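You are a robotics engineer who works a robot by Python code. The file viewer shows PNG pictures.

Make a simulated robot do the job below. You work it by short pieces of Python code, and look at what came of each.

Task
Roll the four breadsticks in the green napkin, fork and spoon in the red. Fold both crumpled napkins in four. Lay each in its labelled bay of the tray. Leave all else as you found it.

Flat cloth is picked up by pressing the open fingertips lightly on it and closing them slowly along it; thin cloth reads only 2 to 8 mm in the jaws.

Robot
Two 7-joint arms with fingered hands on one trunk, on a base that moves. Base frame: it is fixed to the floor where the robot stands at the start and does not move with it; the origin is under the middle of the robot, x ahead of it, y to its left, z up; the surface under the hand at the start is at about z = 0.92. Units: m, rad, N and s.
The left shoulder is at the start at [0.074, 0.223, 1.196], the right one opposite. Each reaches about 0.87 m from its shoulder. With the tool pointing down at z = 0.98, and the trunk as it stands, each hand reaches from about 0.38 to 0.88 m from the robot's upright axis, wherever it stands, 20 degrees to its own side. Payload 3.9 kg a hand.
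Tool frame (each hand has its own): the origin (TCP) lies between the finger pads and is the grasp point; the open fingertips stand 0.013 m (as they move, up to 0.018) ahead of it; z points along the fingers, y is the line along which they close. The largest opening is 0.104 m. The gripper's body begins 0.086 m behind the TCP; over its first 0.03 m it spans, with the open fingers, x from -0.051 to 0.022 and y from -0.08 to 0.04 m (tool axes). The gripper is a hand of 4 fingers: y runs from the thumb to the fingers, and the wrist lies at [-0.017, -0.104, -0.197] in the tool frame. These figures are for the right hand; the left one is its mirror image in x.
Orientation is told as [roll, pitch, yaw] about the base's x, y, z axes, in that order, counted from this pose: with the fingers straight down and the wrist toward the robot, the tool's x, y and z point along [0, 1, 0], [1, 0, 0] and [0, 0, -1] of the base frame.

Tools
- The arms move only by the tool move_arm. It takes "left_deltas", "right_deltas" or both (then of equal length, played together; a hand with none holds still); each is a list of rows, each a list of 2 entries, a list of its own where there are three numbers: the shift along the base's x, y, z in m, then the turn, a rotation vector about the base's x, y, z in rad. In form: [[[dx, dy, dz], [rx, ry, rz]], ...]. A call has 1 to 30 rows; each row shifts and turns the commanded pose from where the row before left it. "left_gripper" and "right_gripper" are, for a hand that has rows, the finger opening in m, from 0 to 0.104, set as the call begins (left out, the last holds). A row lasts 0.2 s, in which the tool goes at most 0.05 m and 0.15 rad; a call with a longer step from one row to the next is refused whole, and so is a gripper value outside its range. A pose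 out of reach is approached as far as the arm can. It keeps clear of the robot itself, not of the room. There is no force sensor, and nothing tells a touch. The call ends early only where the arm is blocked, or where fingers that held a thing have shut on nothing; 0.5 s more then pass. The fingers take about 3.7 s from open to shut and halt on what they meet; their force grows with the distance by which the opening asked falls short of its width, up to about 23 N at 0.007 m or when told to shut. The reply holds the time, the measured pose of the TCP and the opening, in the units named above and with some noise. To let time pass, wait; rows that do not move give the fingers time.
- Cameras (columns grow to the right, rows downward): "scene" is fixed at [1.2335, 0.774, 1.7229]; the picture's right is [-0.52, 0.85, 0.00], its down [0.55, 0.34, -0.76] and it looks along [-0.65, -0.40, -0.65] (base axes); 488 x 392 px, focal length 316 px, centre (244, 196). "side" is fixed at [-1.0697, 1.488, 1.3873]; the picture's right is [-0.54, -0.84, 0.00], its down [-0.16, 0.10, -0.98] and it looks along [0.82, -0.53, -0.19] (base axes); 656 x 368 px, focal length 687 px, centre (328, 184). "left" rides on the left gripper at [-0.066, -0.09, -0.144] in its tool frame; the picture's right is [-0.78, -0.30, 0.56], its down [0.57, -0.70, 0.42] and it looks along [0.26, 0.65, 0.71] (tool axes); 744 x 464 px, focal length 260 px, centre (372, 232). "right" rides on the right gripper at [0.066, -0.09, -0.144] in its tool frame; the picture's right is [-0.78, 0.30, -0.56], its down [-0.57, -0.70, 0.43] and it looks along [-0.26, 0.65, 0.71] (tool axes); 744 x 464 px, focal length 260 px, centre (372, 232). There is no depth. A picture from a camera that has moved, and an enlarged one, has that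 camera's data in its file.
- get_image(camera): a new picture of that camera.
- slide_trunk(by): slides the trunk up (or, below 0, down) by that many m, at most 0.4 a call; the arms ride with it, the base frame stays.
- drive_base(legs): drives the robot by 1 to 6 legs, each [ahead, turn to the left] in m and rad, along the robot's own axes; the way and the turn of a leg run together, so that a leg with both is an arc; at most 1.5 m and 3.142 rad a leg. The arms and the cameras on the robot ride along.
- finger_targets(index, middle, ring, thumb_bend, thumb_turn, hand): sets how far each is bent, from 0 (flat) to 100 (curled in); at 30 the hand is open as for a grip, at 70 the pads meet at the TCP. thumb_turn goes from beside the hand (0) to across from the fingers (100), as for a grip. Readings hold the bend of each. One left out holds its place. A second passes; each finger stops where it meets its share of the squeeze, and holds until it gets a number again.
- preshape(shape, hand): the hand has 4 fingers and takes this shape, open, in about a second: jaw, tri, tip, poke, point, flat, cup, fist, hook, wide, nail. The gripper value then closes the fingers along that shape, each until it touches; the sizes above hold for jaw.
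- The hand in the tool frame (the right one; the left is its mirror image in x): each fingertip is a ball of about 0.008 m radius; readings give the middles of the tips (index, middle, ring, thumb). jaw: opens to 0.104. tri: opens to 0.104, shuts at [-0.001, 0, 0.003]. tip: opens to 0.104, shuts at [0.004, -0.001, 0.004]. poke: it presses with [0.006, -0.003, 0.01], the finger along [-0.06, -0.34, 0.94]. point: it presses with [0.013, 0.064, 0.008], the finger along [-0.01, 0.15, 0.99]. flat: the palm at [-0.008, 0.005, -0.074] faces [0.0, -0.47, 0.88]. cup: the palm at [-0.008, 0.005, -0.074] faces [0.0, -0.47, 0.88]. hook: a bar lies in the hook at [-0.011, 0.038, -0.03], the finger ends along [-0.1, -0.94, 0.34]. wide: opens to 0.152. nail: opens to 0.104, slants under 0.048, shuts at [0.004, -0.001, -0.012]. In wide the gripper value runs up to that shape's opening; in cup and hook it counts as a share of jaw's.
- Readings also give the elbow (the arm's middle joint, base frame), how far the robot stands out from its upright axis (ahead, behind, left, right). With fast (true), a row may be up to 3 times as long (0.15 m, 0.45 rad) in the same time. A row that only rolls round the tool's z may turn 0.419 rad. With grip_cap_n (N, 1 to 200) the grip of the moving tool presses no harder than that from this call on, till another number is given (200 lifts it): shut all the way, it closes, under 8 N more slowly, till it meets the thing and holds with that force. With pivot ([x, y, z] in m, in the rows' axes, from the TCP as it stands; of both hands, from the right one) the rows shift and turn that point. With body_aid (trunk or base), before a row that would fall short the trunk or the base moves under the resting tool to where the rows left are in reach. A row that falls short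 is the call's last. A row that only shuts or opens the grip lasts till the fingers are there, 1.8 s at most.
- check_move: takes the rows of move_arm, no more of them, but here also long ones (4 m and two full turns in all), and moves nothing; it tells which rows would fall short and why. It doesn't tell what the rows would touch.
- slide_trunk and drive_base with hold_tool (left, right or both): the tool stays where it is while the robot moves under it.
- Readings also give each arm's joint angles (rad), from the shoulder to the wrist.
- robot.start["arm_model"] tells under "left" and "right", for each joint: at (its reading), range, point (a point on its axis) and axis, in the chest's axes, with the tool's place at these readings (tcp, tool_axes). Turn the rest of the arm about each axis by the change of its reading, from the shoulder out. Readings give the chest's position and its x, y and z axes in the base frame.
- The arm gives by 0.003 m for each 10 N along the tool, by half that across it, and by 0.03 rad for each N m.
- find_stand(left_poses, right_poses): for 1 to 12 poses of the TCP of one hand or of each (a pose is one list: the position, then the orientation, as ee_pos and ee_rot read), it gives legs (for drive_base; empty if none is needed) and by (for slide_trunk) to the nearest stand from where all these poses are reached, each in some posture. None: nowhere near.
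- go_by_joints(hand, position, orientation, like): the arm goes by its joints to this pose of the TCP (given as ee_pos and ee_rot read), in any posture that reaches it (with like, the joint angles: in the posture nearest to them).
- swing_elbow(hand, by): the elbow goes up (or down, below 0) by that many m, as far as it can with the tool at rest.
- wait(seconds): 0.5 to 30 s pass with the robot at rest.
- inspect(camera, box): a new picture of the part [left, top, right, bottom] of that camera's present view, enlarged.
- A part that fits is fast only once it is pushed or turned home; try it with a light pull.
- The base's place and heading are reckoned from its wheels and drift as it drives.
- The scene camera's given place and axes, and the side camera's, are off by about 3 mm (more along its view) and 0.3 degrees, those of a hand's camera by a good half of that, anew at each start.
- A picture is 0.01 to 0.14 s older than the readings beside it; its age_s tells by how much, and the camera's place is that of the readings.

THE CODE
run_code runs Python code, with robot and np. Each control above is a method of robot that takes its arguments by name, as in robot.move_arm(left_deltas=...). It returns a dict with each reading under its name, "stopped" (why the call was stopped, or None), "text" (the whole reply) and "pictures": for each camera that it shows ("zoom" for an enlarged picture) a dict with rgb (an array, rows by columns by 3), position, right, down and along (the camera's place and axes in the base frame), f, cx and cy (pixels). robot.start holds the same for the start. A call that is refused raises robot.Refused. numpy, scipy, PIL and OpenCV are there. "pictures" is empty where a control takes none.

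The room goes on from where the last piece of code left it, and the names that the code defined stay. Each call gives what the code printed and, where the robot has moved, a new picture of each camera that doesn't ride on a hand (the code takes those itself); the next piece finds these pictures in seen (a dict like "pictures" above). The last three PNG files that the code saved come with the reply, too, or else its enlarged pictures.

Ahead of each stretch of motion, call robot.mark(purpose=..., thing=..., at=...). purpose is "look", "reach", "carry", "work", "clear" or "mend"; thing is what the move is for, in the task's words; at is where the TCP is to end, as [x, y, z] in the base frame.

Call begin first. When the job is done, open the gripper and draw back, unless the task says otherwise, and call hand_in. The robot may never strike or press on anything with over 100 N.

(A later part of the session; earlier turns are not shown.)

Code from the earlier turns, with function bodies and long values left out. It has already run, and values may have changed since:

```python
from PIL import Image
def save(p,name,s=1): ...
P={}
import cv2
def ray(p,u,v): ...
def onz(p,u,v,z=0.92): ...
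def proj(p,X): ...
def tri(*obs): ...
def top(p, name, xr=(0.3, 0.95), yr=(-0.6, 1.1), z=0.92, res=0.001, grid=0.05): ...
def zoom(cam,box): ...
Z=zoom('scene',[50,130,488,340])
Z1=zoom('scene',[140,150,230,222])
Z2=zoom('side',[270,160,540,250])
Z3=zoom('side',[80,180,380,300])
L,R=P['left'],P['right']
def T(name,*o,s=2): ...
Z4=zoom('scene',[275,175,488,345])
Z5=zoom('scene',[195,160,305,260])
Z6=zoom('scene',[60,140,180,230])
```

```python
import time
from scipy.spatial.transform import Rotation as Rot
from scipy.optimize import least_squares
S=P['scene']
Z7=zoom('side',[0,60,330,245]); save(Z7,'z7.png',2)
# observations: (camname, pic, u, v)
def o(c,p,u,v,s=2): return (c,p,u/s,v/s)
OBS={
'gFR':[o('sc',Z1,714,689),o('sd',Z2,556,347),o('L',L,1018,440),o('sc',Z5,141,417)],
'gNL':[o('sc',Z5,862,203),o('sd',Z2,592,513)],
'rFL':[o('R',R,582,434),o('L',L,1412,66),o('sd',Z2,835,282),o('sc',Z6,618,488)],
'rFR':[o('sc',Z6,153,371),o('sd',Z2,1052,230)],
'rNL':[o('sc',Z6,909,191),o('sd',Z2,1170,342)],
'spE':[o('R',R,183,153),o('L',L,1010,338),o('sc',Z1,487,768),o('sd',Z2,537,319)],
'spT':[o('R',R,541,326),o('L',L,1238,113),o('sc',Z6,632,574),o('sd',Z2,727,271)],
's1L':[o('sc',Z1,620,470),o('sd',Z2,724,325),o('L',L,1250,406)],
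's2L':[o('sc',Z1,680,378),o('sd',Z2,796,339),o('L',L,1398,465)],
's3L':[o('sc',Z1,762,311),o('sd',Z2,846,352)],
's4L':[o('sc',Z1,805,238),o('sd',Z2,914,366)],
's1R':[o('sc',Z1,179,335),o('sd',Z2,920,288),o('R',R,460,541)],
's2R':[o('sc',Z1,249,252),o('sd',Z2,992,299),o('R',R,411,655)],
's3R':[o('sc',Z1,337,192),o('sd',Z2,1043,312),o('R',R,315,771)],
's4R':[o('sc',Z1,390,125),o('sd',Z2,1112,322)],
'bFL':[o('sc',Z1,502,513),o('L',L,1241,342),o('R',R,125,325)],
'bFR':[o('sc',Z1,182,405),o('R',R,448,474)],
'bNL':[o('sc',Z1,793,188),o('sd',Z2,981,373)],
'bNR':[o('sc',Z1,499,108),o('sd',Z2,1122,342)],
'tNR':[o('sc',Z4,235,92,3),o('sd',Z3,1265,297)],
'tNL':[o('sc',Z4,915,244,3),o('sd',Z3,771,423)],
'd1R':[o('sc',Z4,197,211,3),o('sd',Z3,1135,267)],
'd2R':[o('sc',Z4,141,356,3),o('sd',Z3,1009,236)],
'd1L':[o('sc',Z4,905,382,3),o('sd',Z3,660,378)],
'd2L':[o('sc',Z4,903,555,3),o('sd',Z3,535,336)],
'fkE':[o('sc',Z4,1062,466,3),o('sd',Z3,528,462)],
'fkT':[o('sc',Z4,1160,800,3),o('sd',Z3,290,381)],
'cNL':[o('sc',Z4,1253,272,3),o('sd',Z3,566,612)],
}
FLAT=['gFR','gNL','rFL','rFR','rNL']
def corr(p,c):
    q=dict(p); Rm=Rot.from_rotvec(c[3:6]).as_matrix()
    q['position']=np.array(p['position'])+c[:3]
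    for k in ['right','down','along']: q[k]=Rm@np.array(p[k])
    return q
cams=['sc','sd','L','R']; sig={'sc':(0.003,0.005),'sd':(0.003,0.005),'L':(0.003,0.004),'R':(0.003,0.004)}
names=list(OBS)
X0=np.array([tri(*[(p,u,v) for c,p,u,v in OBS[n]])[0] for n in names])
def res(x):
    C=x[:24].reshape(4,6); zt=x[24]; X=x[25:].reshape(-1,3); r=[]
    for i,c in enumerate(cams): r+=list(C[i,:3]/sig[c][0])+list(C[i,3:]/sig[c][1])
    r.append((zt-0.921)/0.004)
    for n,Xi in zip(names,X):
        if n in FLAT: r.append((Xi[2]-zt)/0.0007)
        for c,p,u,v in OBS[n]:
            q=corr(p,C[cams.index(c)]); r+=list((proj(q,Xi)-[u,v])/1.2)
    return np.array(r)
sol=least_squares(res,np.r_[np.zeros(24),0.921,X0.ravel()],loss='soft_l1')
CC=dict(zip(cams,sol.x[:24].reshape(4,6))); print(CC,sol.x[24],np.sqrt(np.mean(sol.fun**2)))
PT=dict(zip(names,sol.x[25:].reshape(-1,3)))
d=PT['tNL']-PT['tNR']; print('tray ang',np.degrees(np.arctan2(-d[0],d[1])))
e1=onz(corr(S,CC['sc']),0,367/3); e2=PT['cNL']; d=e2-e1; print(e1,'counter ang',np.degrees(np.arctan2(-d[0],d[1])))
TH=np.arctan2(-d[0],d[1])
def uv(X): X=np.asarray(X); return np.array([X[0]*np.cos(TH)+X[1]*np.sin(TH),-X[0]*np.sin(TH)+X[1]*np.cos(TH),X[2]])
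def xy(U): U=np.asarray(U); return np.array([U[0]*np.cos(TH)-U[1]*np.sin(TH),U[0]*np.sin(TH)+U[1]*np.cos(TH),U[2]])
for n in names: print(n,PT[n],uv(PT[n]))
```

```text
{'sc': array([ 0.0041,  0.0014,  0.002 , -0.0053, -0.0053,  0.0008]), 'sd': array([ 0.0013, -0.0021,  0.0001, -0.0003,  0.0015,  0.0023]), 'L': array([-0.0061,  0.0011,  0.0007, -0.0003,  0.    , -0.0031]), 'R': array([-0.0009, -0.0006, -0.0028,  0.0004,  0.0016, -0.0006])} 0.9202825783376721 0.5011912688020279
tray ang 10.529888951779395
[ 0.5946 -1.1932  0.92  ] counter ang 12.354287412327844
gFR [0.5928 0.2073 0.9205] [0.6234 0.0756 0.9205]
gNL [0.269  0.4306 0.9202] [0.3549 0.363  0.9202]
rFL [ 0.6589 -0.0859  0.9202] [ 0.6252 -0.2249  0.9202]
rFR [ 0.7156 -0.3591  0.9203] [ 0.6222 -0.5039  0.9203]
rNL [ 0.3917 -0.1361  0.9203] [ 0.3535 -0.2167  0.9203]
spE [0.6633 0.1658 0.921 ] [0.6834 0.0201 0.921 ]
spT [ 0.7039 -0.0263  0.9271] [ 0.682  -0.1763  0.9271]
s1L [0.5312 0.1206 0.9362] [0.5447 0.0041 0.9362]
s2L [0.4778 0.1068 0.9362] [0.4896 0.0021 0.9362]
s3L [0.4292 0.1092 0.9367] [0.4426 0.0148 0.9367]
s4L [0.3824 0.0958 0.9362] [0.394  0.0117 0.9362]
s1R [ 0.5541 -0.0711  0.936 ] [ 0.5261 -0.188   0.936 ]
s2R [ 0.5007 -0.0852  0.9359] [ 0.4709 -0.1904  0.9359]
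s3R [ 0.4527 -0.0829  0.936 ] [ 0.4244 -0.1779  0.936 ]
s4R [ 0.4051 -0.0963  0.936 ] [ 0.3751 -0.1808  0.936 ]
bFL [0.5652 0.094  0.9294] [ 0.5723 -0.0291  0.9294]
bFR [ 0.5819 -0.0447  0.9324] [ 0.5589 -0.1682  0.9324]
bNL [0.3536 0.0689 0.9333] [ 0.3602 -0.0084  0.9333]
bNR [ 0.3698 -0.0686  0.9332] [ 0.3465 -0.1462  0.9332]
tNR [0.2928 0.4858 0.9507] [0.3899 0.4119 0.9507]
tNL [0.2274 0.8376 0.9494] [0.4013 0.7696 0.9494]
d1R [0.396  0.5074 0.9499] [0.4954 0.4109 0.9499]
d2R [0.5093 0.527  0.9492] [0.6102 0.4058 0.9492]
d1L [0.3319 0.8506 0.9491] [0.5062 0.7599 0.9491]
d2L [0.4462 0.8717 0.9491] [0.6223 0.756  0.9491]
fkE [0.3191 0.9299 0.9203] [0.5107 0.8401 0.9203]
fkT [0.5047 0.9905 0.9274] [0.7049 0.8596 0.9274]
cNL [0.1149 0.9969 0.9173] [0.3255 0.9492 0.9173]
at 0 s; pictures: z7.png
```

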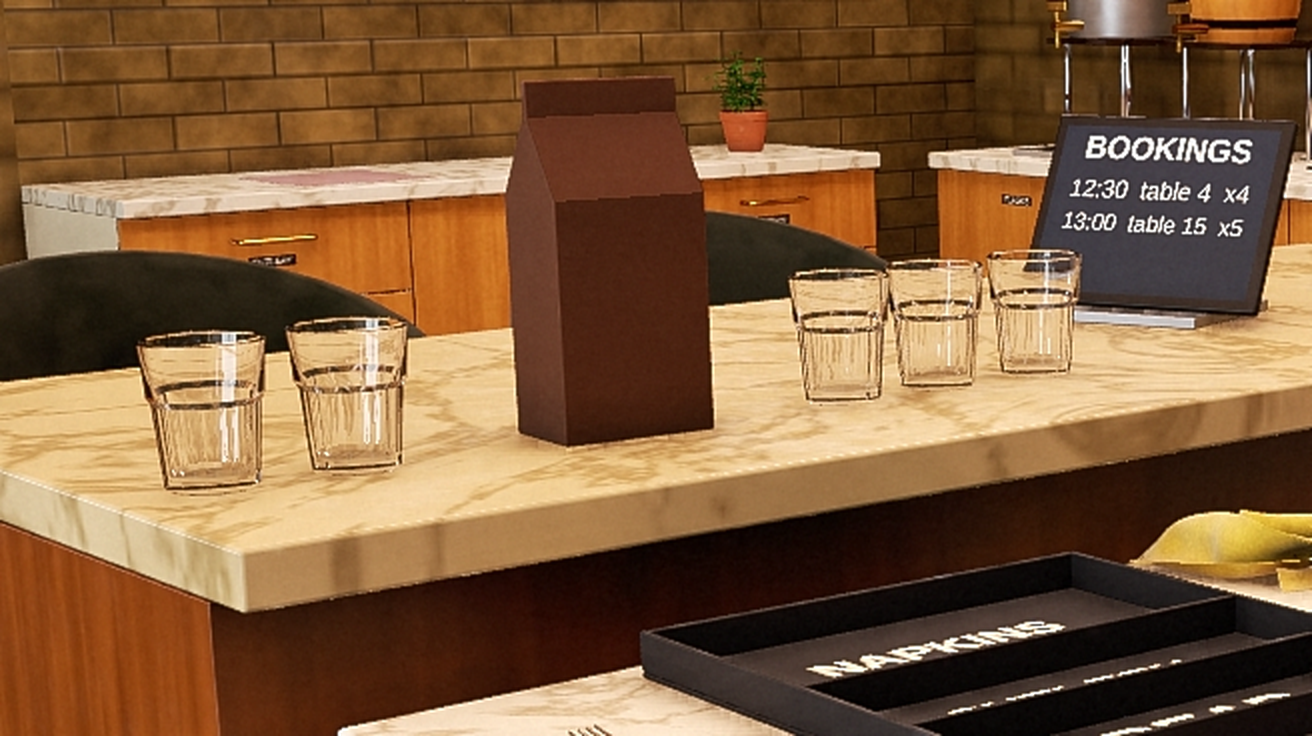

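```python
sc=lambda p:corr(p,CC['sc']); sd=lambda p:corr(p,CC['sd'])
Lc=corr(L,CC['L']); Rc=corr(R,CC['R'])
print('tray FR',uv(onz(sd(Z3),829/2,187/2,0.9495)),'FL',uv(onz(sd(Z3),355/2,275/2,0.9495)))
print('counter back',uv(onz(Lc,1130/2,2/2)),uv(onz(Rc,275/2,2/2)),uv(onz(sd(Z3),22/2,384/2)))
for z in [1.04,1.05,1.06,1.07,1.08,1.09]:
    print(z,'sc',uv(onz(sc(Z4),0,603/3,z)),uv(onz(sc(Z4),1464/3,997/3,z)),'sd',uv(onz(sd(Z7),243/2,553/2,z)),'L',uv(onz(Lc,640/2,345/2,z)))
def topuv(p,name,ur=(0.28,0.9),vr=(-0.6,1.0),z=0.92,res=0.001,grid=0.05):
    q=dict(p)
    for k in ['position','right','down','along']: q[k]=uv(p[k])
    return top(q,name,ur,vr,z,res,grid)
topuv(sc(zoom('scene',[50,130,488,340])),'top0.png',res=0.0011)
Z8=zoom('side',[400,60,656,368]); save(Z8,'z8.png',2)
```

```text
tray FR [0.7991 0.3942 0.9495] FL [0.8119 0.7535 0.9495]
counter back [ 0.8412 -0.2819  0.92  ] [0.8447 0.0658 0.92  ] [0.8289 0.9563 0.92  ]
1.04 sc [0.8488 0.3921 1.04  ] [0.8485 0.8925 1.04  ] sd [0.8245 1.0086 1.04  ] L [0.842  0.2112 1.04  ]
1.05 sc [0.8565 0.3936 1.05  ] [0.8562 0.8866 1.05  ] sd [0.7799 1.0279 1.05  ] L [0.8242 0.2093 1.05  ]
1.06 sc [0.8642 0.3951 1.06  ] [0.8639 0.8808 1.06  ] sd [0.7352 1.0473 1.06  ] L [0.8064 0.2073 1.06  ]
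1.07 sc [0.8718 0.3965 1.07  ] [0.8716 0.875  1.07  ] sd [0.6906 1.0666 1.07  ] L [0.7885 0.2053 1.07  ]
1.08 sc [0.8795 0.398  1.08  ] [0.8793 0.8691 1.08  ] sd [0.646  1.0859 1.08  ] L [0.7707 0.2034 1.08  ]
1.09 sc [0.8872 0.3995 1.09  ] [0.8869 0.8633 1.09  ] sd [0.6014 1.1052 1.09  ] L [0.7529 0.2014 1.09  ]
at 0 s; pictures: top0.png, z8.png
```

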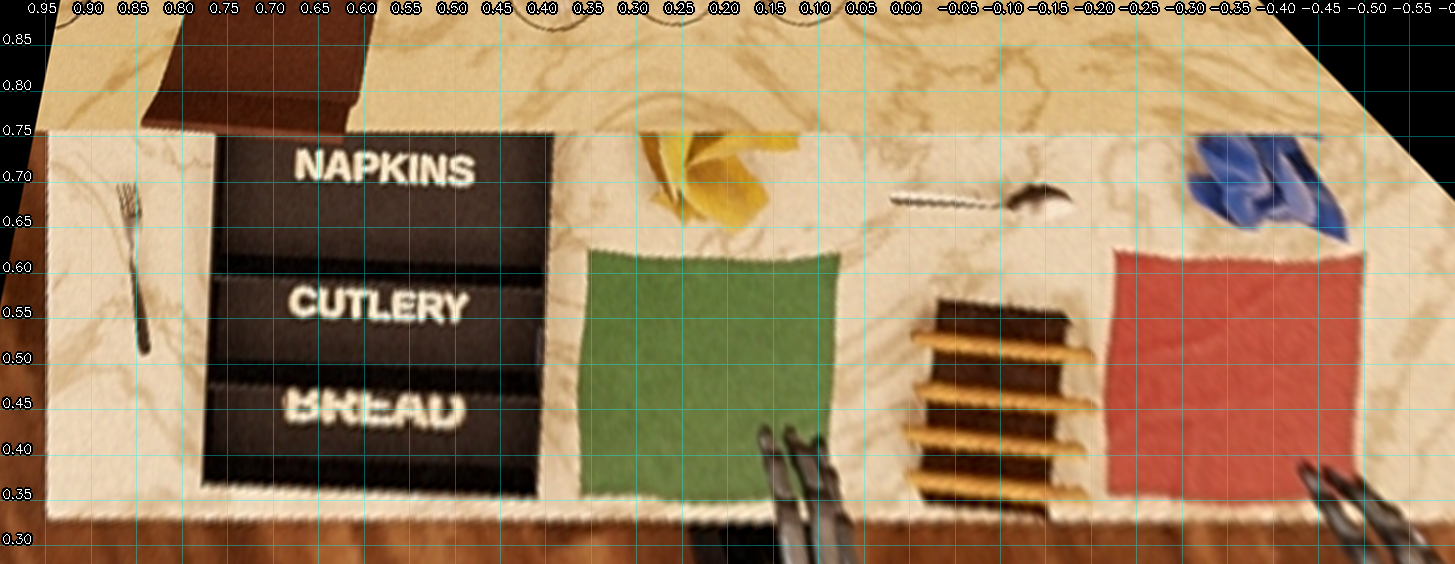

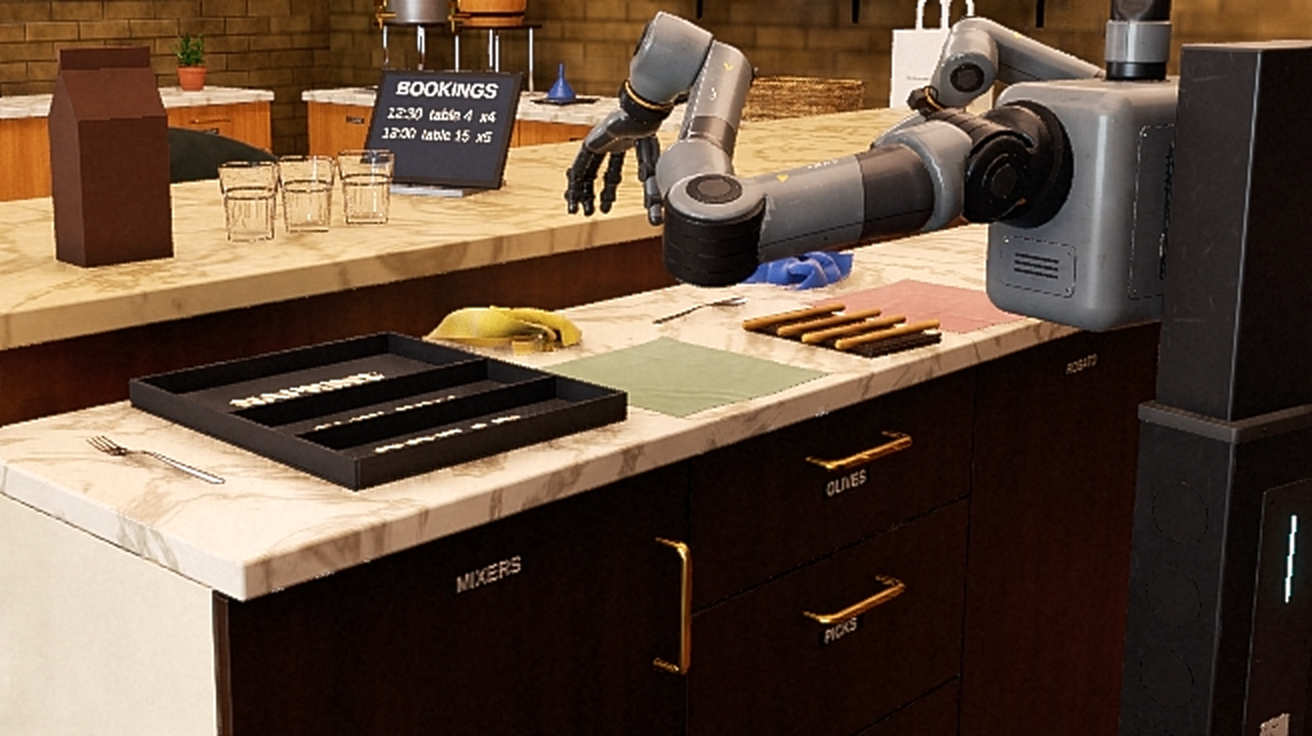

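```python
AM=robot.start['arm_model']
R0=np.array([[0,1,0],[1,0,0],[0,0,-1.]]).T  # columns: tool axes in base
def rpy2R(r): return Rot.from_euler('xyz',r).as_matrix()@R0
def R2rpy(Rm): return Rot.from_matrix(Rm@R0.T).as_euler('xyz')
def fk(h,q):
    m=AM[h]; Rm=np.eye(3); t=np.zeros(3); pts=[]
    for i in range(7):
        p=np.array(m['point'][i]); a=np.array(m['axis'][i]); a=a/np.linalg.norm(a)
        pts.append(Rm@p+t)
        Ri=Rot.from_rotvec(a*(q[i]-m['at'][i])).as_matrix()
        t=Rm@(p-Ri@p)+t; Rm=Rm@Ri
    return Rm@np.array(m['tcp'])+t, Rm@np.array(m['tool_axes']).T, np.array(pts)
def ik(h,pos,Rm,q0=None):
    m=AM[h]; rg=np.array(m['range']); q0=np.array(m['at']) if q0 is None else np.array(q0)
    def f(q):
        p,Rq,_=fk(h,q); return np.r_[(p-pos)*100,Rot.from_matrix(Rq@Rm.T).as_rotvec()*20,(q-q0)*0.05]
    s=least_squares(f,np.clip(q0,rg[:,0]+0.051,rg[:,1]-0.051),bounds=(rg[:,0]+0.05,rg[:,1]-0.05))
    p,Rq,pts=fk(h,s.x); return s.x,np.linalg.norm(p-pos),np.linalg.norm(Rot.from_matrix(Rq@Rm.T).as_rotvec()),pts
def Rx(a): return Rot.from_rotvec([a,0,0]).as_matrix()
def Ry(a): return Rot.from_rotvec([0,a,0]).as_matrix()
def Rz(a): return Rot.from_rotvec([0,0,a]).as_matrix()
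D=np.radians
# orientation in counter axes: yaw, pitch (fingers forward +), roll (about the closing line; + tilts the wrist to the right)
def ori(yaw=0,pitch=0,roll=0): return Rz(D(yaw))@Ry(-D(pitch))@Rx(D(roll))@R0
def test(base,h,U,Ru,zc=1.195):
    Rb=Rz(D(base[2])); p=Rb.T@(np.array(U)-[base[0],base[1],zc]); q,e,er,pts=ik(h,p,Rb.T@Ru)
    return '%s %s e=%.3f/%.2f q=%s elbow z %.2f'%(h[0],U,e,er,np.round(q,2),pts[3][2]+zc)
for base in [(-0.08,0.22,0)]:
    print(base)
    for h,U,Ru in [('right',(0.36,0.15,0.935),ori(0,0,10)),('right',(0.40,0.15,0.935),ori(0,35,10)),('right',(0.45,0.15,0.95),ori(0,-55,10)),('left',(0.45,0.29,0.95),ori(0,-55,-10)),('left',(0.36,0.29,0.935),ori(0,0,-10)),
        ('right',(0.70,0.15,0.95),ori(0,28,0)),('right',(0.39,-0.085,0.94),ori(0,0,0)),('left',(0.58,0.85,0.93),ori(90,0,0)),('left',(0.58,0.85,0.93),ori(-90,0,0)),('left',(0.71,0.49,0.94),ori(0,0,0)),('left',(0.66,0.67,0.94),ori(0,0,0)),('left',(0.71,0.67,0.94),ori(20,20,0)),('left',(0.45,0.59,0.945),ori(0,0,0)),('right',(0.68,-0.05,0.93),ori(0,0,0)),('right',(0.72,0.13,0.93),ori(0,0,0))]:
        print(test(base,h,U,Ru))
```

```text
(-0.08, 0.22, 0)
r (0.36, 0.15, 0.935) e=0.000/0.00 q=[ 0.61  1.04 -0.68  2.31 -2.43  1.4  -1.91] elbow z 1.09
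r (0.4, 0.15, 0.935) e=0.000/0.00 q=[ 2.19  0.37 -2.39  2.34 -2.81  1.47 -0.16] elbow z 1.37
r (0.45, 0.15, 0.95) e=0.000/0.00 q=[ 1.03  0.55 -0.68  1.05 -1.86  1.9  -2.46] elbow z 1.10
l (0.45, 0.29, 0.95) e=0.000/0.00 q=[ 0.96  0.53 -0.68  1.45  1.36 -1.96  1.06] elbow z 1.08
l (0.36, 0.29, 0.935) e=0.000/0.00 q=[ 0.28  0.72 -0.78  2.46  0.22 -1.59  1.19] elbow z 0.98
r (0.7, 0.15, 0.95) e=0.000/0.00 q=[ 1.16  0.66 -1.06  1.24 -2.81  0.84 -1.98] elbow z 1.14
r (0.39, -0.085, 0.94) e=0.000/0.00 q=[ 0.55  1.87 -0.78  2.16 -1.92  0.7  -2.32] elbow z 1.28
l (0.58, 0.85, 0.93) e=0.000/0.00 q=[ 1.09  0.84 -0.92  0.45  0.7  -1.32  1.48] elbow z 1.15
l (0.58, 0.85, 0.93) e=0.064/0.36 q=[ 1.11  1.01 -0.59  0.36  1.59 -1.55 -2.03] elbow z 1.18
l (0.71, 0.49, 0.94) e=0.000/0.00 q=[ 1.01  0.61 -0.63  0.98  0.75 -1.07  0.4 ] elbow z 1.10
l (0.66, 0.67, 0.94) e=0.000/0.00 q=[ 0.85  0.86 -0.44  1.01  0.96 -1.06  0.07] elbow z 1.10
l (0.71, 0.67, 0.94) e=0.000/0.00 q=[ 0.74  0.77 -0.48  1.05  0.32 -0.76  0.77] elbow z 1.06
l (0.45, 0.59, 0.945) e=0.000/0.00 q=[-0.03  1.22 -0.07  2.15  0.86 -1.14  0.62] elbow z 1.09
r (0.68, -0.05, 0.93) e=0.000/0.00 q=[ 1.04  0.81 -0.73  0.88 -2.09  0.97 -2.95] elbow z 1.13
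r (0.72, 0.13, 0.93) e=0.000/0.00 q=[ 1.29  0.33 -0.64  0.45 -2.41  0.96 -2.83] elbow z 1.15
at 0 s; pictures: none, as the robot has not moved
```

```python
ST={k:v for k,v in robot.start.items()}
HS=['left','right']
FR={'th':TH,'t':np.zeros(2)}   # odometry frame = Rz(th)*counter + t
OFF={'left':np.zeros(3),'right':np.zeros(3)}  # true = told + OFF (counter axes)
def c2o(U,h=None):
    U=np.array(U,float)-(OFF[h] if h else 0); X=Rz(FR['th'])@U; X[:2]+=FR['t']; return X
def o2c(X,h=None):
    X=np.array(X,float).copy(); X[:2]-=FR['t']; return Rz(-FR['th'])@X+(OFF[h] if h else 0)
CMD={h:[np.array(ST[h+'_ee_pos'],float),rpy2R(ST[h+'_ee_rot'])] for h in HS}
def meas(h): return o2c(ST[h+'_ee_pos'],h), Rz(-FR['th'])@rpy2R(ST[h+'_ee_rot'])
def cur(h): return o2c(CMD[h][0],h), Rz(-FR['th'])@CMD[h][1]
def ypr(Rm):
    e=Rot.from_matrix(Rm@R0.T).as_euler('ZYX',degrees=True); return np.round([e[0],-e[1],e[2]],1)
def upd(r):
    for k,v in r.items():
        if k not in('pictures',): ST[k]=v
    if r.get('stopped'): print('STOPPED:',r['stopped'])
    return r
def sync(h=None):
    for k in ([h] if h else HS): CMD[k]=[np.array(ST[k+'_ee_pos'],float),rpy2R(ST[k+'_ee_rot'])]
def show(hs=HS):
    for h in hs:
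        p,Rm=meas(h); pc,Rc_=cur(h)
        print(h,'t=%.1f'%ST['t'],np.round(p,4),ypr(Rm),'err',np.round((p-pc)*1000,1),'w',ST[h+'_grip_width'],'bend',ST[h+'_bend'],'q',np.round(ST[h+'_joint angles'],2),'elb',np.round(o2c(ST[h+'_elbow']),2))
def rows_for(h,poses):
    p,Rm=CMD[h]; out=[]
    for U,Ru in poses:
        X=c2o(U,h); Ro=Rz(FR['th'])@Ru
        out.append([list(map(float,X-p)),list(map(float,Rot.from_matrix(Ro@Rm.T).as_rotvec()))]); p,Rm=X,Ro
    return out
def emu(base,poses):
    # poses as they would be seen from a stand 'base', put into the present stand
    b=ST['robot x, y, heading']; bc=o2c([b[0],b[1],0]); hd=b[2]-FR['th']
    Rr=Rz(hd-D(base[2]))
    return [(Rr@(np.array(U)-[base[0],base[1],0])+[bc[0],bc[1],0],Rr@Ru) for U,Ru in poses]
def check(left=None,right=None,base=None):
    kw={}
    for h,ps in (('left',left),('right',right)):
        if ps: kw[h+'_deltas']=rows_for(h,emu(base,ps) if base else ps)
    r=robot.check_move(**kw); print(r['text']); return r
B=(-0.08,0.22,0)
def sym(u,z,hv,pitch,roll=10,yaw=0,vc=0.22):
    return ((u,vc+hv,z),ori(-yaw,pitch,-roll)),((u,vc-hv,z),ori(yaw,pitch,roll))
for hv,roll,yaw in [(0.065,10,0),(0.075,10,0),(0.085,0,0),(0.065,10,10)]:
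    seq=[sym(0.42,1.0,0.12,0,roll,yaw),sym(0.365,0.935,hv,0,roll,yaw),sym(0.45,0.935,hv,0,roll,yaw),sym(0.45,0.935,hv,15,roll,yaw),sym(0.48,0.945,hv,-50,roll,yaw),sym(0.45,0.96,hv,0,roll,yaw),sym(0.40,0.96,hv,28,roll,yaw),sym(0.68,0.96,hv,28,roll,yaw)]
    print(hv,roll,yaw); check([s[0] for s in seq],[s[1] for s in seq],B)
```

```text
0.065 10 0
every row is in reach
left fingertips at the last pose, as now bent (base frame): [[0.815, 0.05, 0.987], [0.819, 0.072, 0.983], [0.819, 0.097, 0.983], [0.71, 0.062, 0.931]]
right fingertips at the last pose, as now bent (base frame): [[0.815, -0.056, 0.987], [0.819, -0.078, 0.983], [0.818, -0.103, 0.983], [0.71, -0.068, 0.931]]
0.075 10 0
every row is in reach
left fingertips at the last pose, as now bent (base frame): [[0.815, 0.06, 0.987], [0.819, 0.082, 0.983], [0.819, 0.107, 0.983], [0.71, 0.072, 0.931]]
right fingertips at the last pose, as now bent (base frame): [[0.815, -0.066, 0.987], [0.819, -0.088, 0.983], [0.818, -0.113, 0.983], [0.71, -0.078, 0.931]]
0.085 0 0
every row is in reach
left fingertips at the last pose, as now bent (base frame): [[0.816, 0.07, 0.985], [0.818, 0.093, 0.985], [0.816, 0.117, 0.988], [0.71, 0.082, 0.931]]
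right fingertips at the last pose, as now bent (base frame): [[0.816, -0.076, 0.985], [0.818, -0.099, 0.985], [0.815, -0.123, 0.988], [0.71, -0.088, 0.931]]
0.065 10 10
every row is in reach
left fingertips at the last pose, as now bent (base frame): [[0.812, 0.041, 0.987], [0.82, 0.062, 0.983], [0.824, 0.086, 0.983], [0.711, 0.071, 0.931]]
right fingertips at the last pose, as now bent (base frame): [[0.812, -0.047, 0.987], [0.819, -0.068, 0.983], [0.823, -0.092, 0.983], [0.711, -0.077, 0.931]]
at 0 s; pictures: scene, side
```

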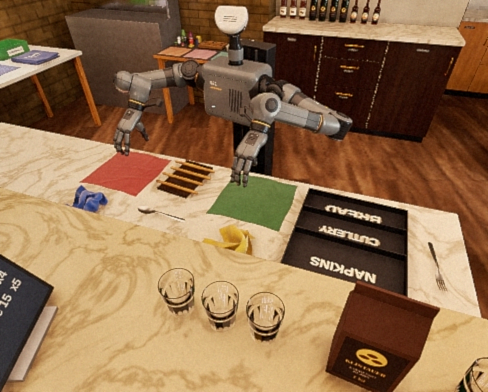

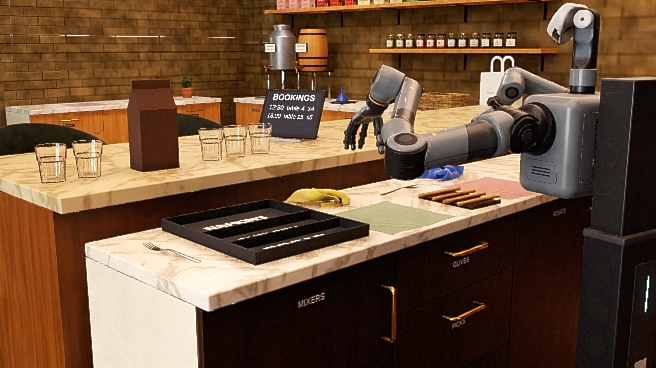

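```python
for hv,roll,yaw in [(0.03,0,0),(0.05,0,0),(0.065,0,0),(0.075,0,0),(0.05,10,0),(0.04,15,0)]:
    seq=[sym(0.42,1.0,0.12,0,roll,yaw),sym(0.365,0.935,hv,0,roll,yaw)]
    print(hv,roll,yaw); r=robot.check_move(left_deltas=rows_for('left',emu(B,[s[0] for s in seq])),right_deltas=rows_for('right',emu(B,[s[1] for s in seq]))); print(r['text'][:260])
save(zoom('scene',[95,65,195,165]),'a.png',2)
save(zoom('scene',[210,85,310,195]),'b.png',2)
save(zoom('side',[325,50,445,165]),'c.png',2)
```

```text
0.03 0 0
left hand would fall short: row 2 (row 2: the arm would meet the other arm; short by 0.034 m and 0.0 rad; another posture of the arm reaches the last pose; with body_aid the robot looks for a place from which the rows are in reach)
right hand would fall short:
0.05 0 0
every row is in reach
left fingertips at the last pose, as now bent (base frame): [[0.507, 0.036, 0.932], [0.508, 0.059, 0.931], [0.508, 0.083, 0.935], [0.388, 0.048, 0.934]]
right fingertips at the last pose, as now bent (base frame): [[0.507, -0.04, 0.932], 
0.065 0 0
every row is in reach
left fingertips at the last pose, as now bent (base frame): [[0.507, 0.051, 0.932], [0.508, 0.074, 0.931], [0.508, 0.098, 0.935], [0.388, 0.063, 0.934]]
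right fingertips at the last pose, as now bent (base frame): [[0.507, -0.055, 0.932],
0.075 0 0
every row is in reach
left fingertips at the last pose, as now bent (base frame): [[0.507, 0.061, 0.932], [0.508, 0.084, 0.931], [0.508, 0.108, 0.935], [0.388, 0.073, 0.934]]
right fingertips at the last pose, as now bent (base frame): [[0.507, -0.065, 0.932],
0.05 10 0
every row is in reach
left fingertips at the last pose, as now bent (base frame): [[0.507, 0.035, 0.934], [0.508, 0.058, 0.929], [0.508, 0.082, 0.929], [0.388, 0.048, 0.934]]
right fingertips at the last pose, as now bent (base frame): [[0.507, -0.04, 0.935], 
0.04 15 0
every row is in reach
left fingertips at the last pose, as now bent (base frame): [[0.507, 0.025, 0.935], [0.508, 0.047, 0.928], [0.508, 0.072, 0.926], [0.388, 0.038, 0.934]]
right fingertips at the last pose, as now bent (base frame): [[0.507, -0.03, 0.936],
at 0 s; pictures: scene, side, a.png, b.png, c.png
```

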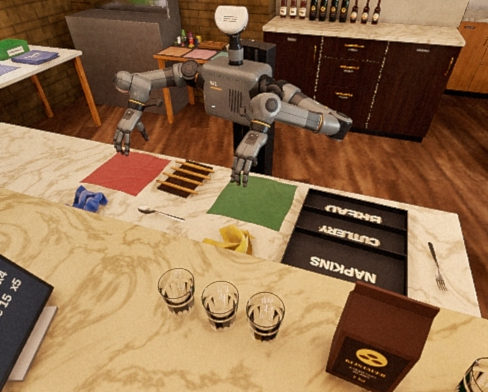

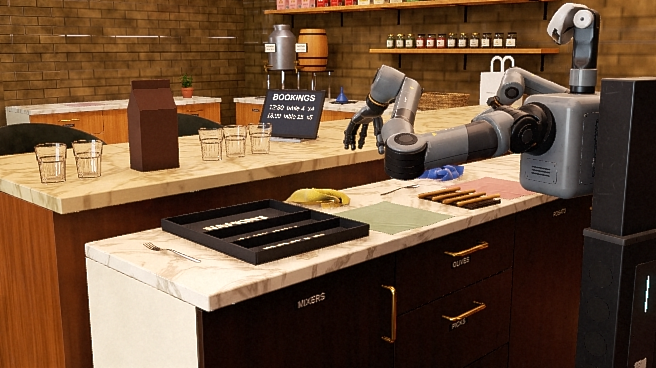

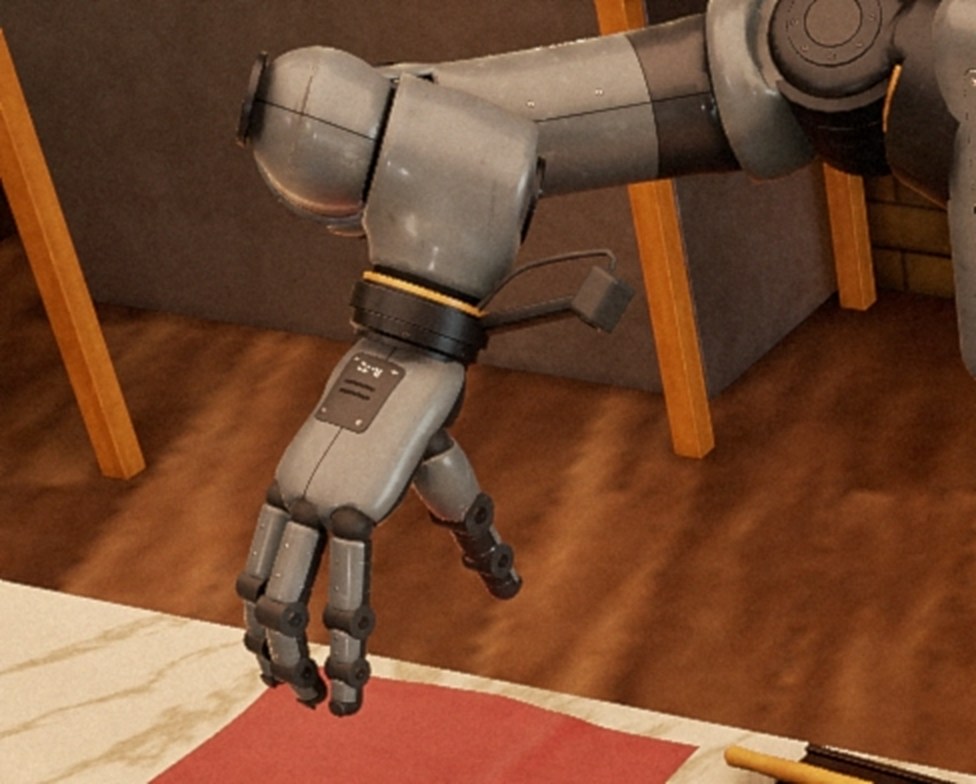

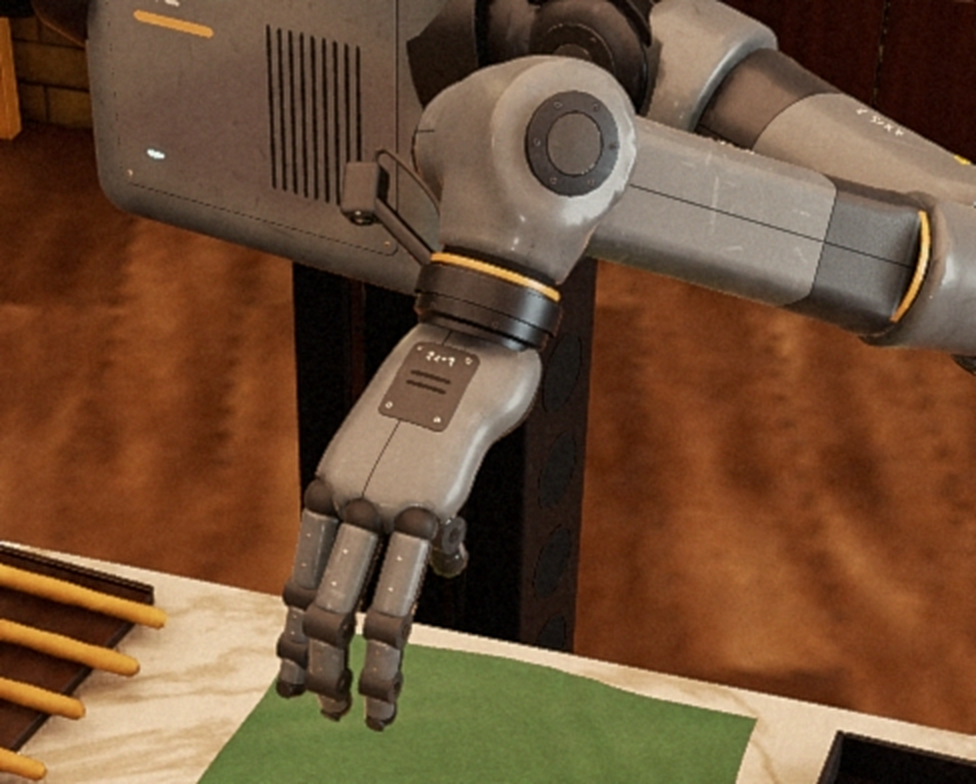

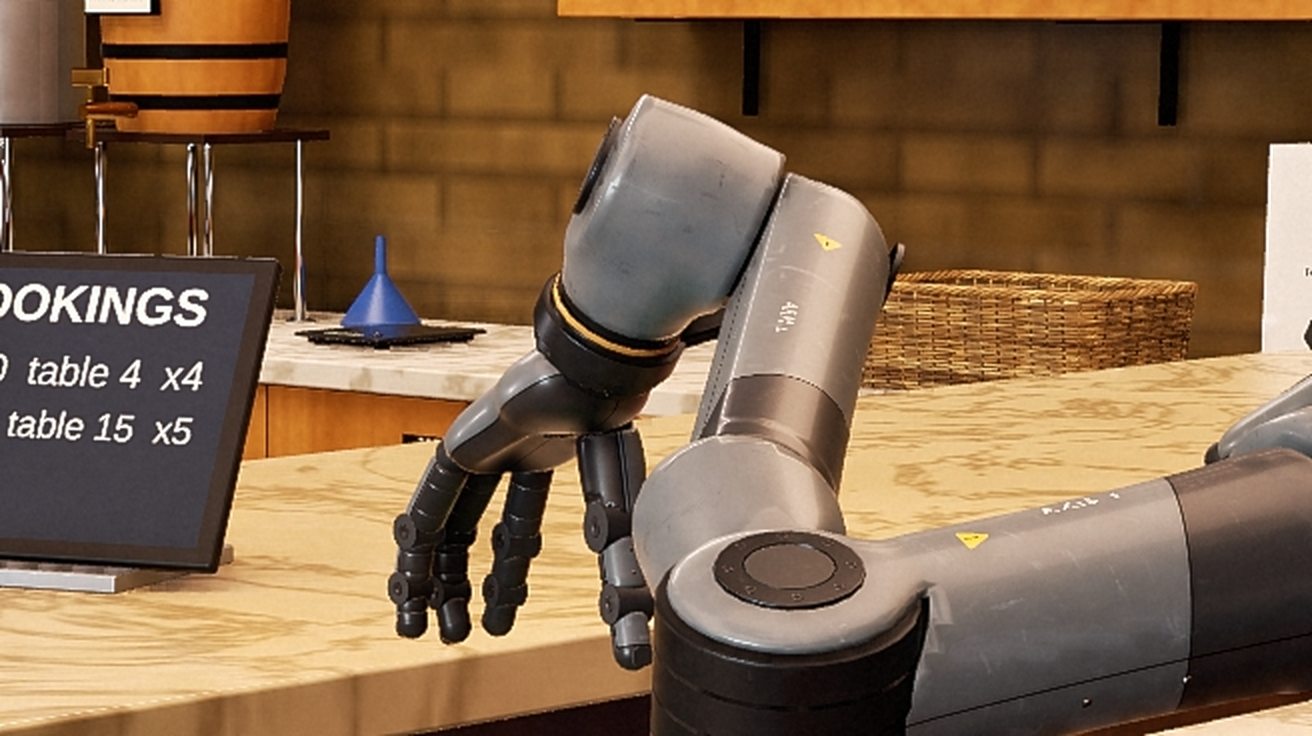

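```python
def base_c():
    b=ST['robot x, y, heading']; p=o2c([b[0],b[1],0]); return np.array([p[0],p[1],b[2]-FR['th']])
def simlegs(b,legs):
    x,y,t=b
    for a,w in legs:
        ch=a if abs(w)<1e-6 else a*2*np.sin(w/2)/w
        x+=ch*np.cos(t+w/2); y+=ch*np.sin(t+w/2); t+=w
    return np.array([x,y,t])
b=base_c(); goal=np.array([-0.10,0.22,0])
s=least_squares(lambda p:simlegs(b,[[-0.08,p[0]],[p[1],0],[0,p[2]]])-goal,[-1,-0.15,1.2]); p=s.x
legs=[[-0.08,float(p[0])],[float(p[1]),0.0],[0.0,float(p[2])]]; print(legs)
robot.mark(purpose='reach',thing='breadsticks and green napkin',at=list(map(float,c2o([0.46,0.18,1.07]))))
t0=time.time()
r=upd(robot.drive_base(legs=legs)); print(r['text'],time.time()-t0); sync(); print(base_c()); show()
```

```text
[[-0.08, -1.0808671626200066], [-0.17603570897115836, 0.0], [0.0, 1.2984901547028178]]
t: 7.6
left_ee_pos: [0.2735, 0.6363, 1.1078]
left_ee_rot: [-0.003, 0.004, 0.233]
left_grip_width: 0.1037
left_shape: jaw
left_bend: [30.0, 30.0, 30.0, 30.0, 98.0]
left_fingertips: [[-0.0121, 0.0585, 0.0038], [0.0112, 0.0596, 0.0043], [0.0354, 0.0604, 0.0005], [0.0005, -0.0598, 0.001]]
left_joint angles: [0.218, 1.37, 0.131, 2.276, 1.201, -1.482, 0.735]
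left_elbow: [-0.1349, 0.7219, 1.1509]
right_ee_pos: [0.4141, 0.1695, 1.0735]
right_ee_rot: [0.0, -0.005, 0.227]
right_grip_width: 0.1037
right_shape: jaw
right_bend: [30.0, 30.0, 30.0, 30.0, 98.0]
right_fingertips: [[0.0122, 0.0587, 0.003], [-0.0103, 0.0595, 0.0042], [-0.0349, 0.0603, -0.0003], [0.0, -0.0601, 0.0016]]
right_joint angles: [0.922, 1.152, -0.522, 1.969, -2.087, 1.536, -2.309]
right_elbow: [0.2039, -0.1791, 1.1678]
trunk travel left (down, up): [-0.648, 0.292]
robot x, y, heading: [-0.1487, 0.1987, 0.226]
stands out: [0.62, 0.24, 0.58, 0.53]
chest position: [-0.1518, 0.2005, 1.1951]
chest axes: [[0.9748, 0.223, -0.0002], [-0.223, 0.9748, 0.0003], [0.0003, -0.0002, 1.0]] 4.2558159828186035
[-0.1027  0.2259  0.0104]
left t=7.6 [0.4033 0.563  1.1078] [ 1.  -0.2 -0.2] err [0. 0. 0.] w 0.1037 bend [30.0, 30.0, 30.0, 30.0, 98.0] q [ 0.22  1.37  0.13  2.28  1.2  -1.48  0.74] elb [0.02 0.73 1.15]
right t=7.6 [0.4408 0.077  1.0735] [ 0.7  0.3 -0. ] err [0. 0. 0.] w 0.1037 bend [30.0, 30.0, 30.0, 30.0, 98.0] q [ 0.92  1.15 -0.52  1.97 -2.09  1.54 -2.31] elb [ 0.16 -0.22  1.17]
at 8 s; pictures: scene, side
```

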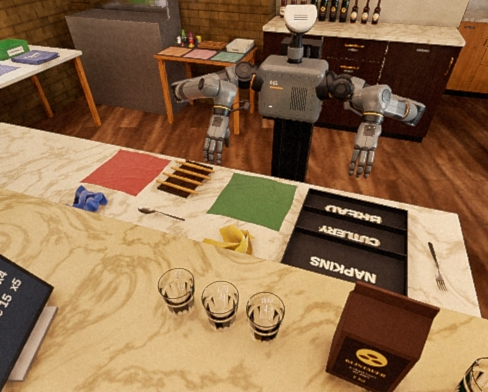

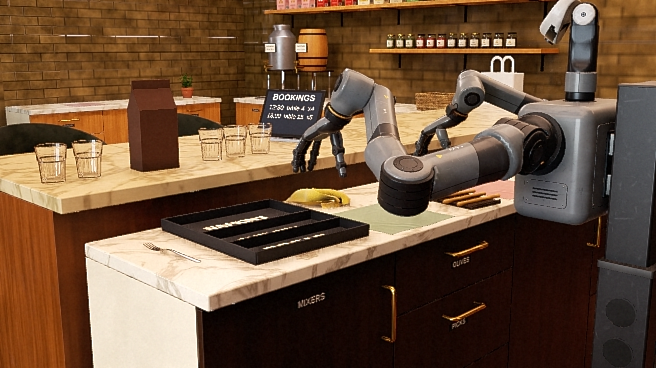

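```python
def toC(p,cam):
    q=dict(p)
    if cam in('scene','side'):
        q=corr(p,CC['sc' if cam=='scene' else 'sd'])
        for k in ['position','right','down','along']: q[k]=uv(q[k])
    else:
        q['position']=o2c(p['position'],cam)
        for k in ['right','down','along']: q[k]=Rz(-FR['th'])@np.array(p[k])
    return q
def pic(cam): return toC(robot.get_image(camera=cam)['pictures'][cam],cam)
def zm(cam,box): return toC(robot.inspect(camera=cam,box=[float(b) for b in box])['pictures']['zoom'],cam)
FIX={'scene':toC(P['scene'],'scene'),'side':toC(robot.start['pictures']['side'],'side')}
def zat(cam,U,rad,full=None):
    # enlarged picture round a point, rad in m
    p=FIX[cam] if cam in FIX else (full or pic(cam))
    H,W=p['rgb'].shape[:2]
    c=proj(p,U); dist=(np.array(U)-p['position'])@p['along']; hh=max(p['f']*rad/dist,H/12); hw=hh*W/H
    hh=min(hh,H/2); hw=min(hw,W/2)
    cx=np.clip(c[0],hw,W-hw); cy=np.clip(c[1],hh,H-hh)
    return zm(cam,[round(cx-hw),round(cy-hh),round(cx+hw),round(cy+hh)])
def tips(h):
    p,Rm=meas(h); return p+np.array(ST[h+'_fingertips'])@Rm.T
def draw(p,name,pts=(),s=2,rad=0.008):
    im=np.array(Image.fromarray(np.asarray(p['rgb']).astype(np.uint8)).resize((int(p['rgb'].shape[1]*s),int(p['rgb'].shape[0]*s)),Image.LANCZOS))
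    for X in pts:
        dist=(np.array(X)-p['position'])@p['along']
        if dist<0.01: continue
        c=proj(p,X)*s
        cv2.circle(im,(int(round(c[0])),int(round(c[1]))),max(2,int(rad*p['f']/dist*s)),(0,255,255),1,cv2.LINE_AA)
    if name: Image.fromarray(im).save(name)
    return im
def hcat(ims,name,axis=1):
    if axis==1:
        H=max(i.shape[0] for i in ims); ims=[np.pad(i,((0,H-i.shape[0]),(0,4),(0,0))) for i in ims]
    else:
        W=max(i.shape[1] for i in ims); ims=[np.pad(i,((0,4),(0,W-i.shape[1]),(0,0))) for i in ims]
    im=np.concatenate(ims,axis)
    if name: Image.fromarray(im).save(name)
    return im
l,r_=pic('left'),pic('right')
hcat([draw(l,None,tips('left'),1),draw(r_,None,tips('right'),1)],'a.png')
hcat([top(l,None,(0.3,0.86),(-0.1,0.7)),top(r_,None,(0.3,0.86),(-0.2,0.5))],'b.png')
hcat([hcat([draw(zat('scene',meas(h)[0],0.08),None,tips(h),1.5) for h in HS],None),hcat([draw(zat('side',meas(h)[0],0.08),None,tips(h),1.12) for h in HS],None)],'c.png',0)
```

```text
at 8 s; pictures: a.png, b.png, c.png
```

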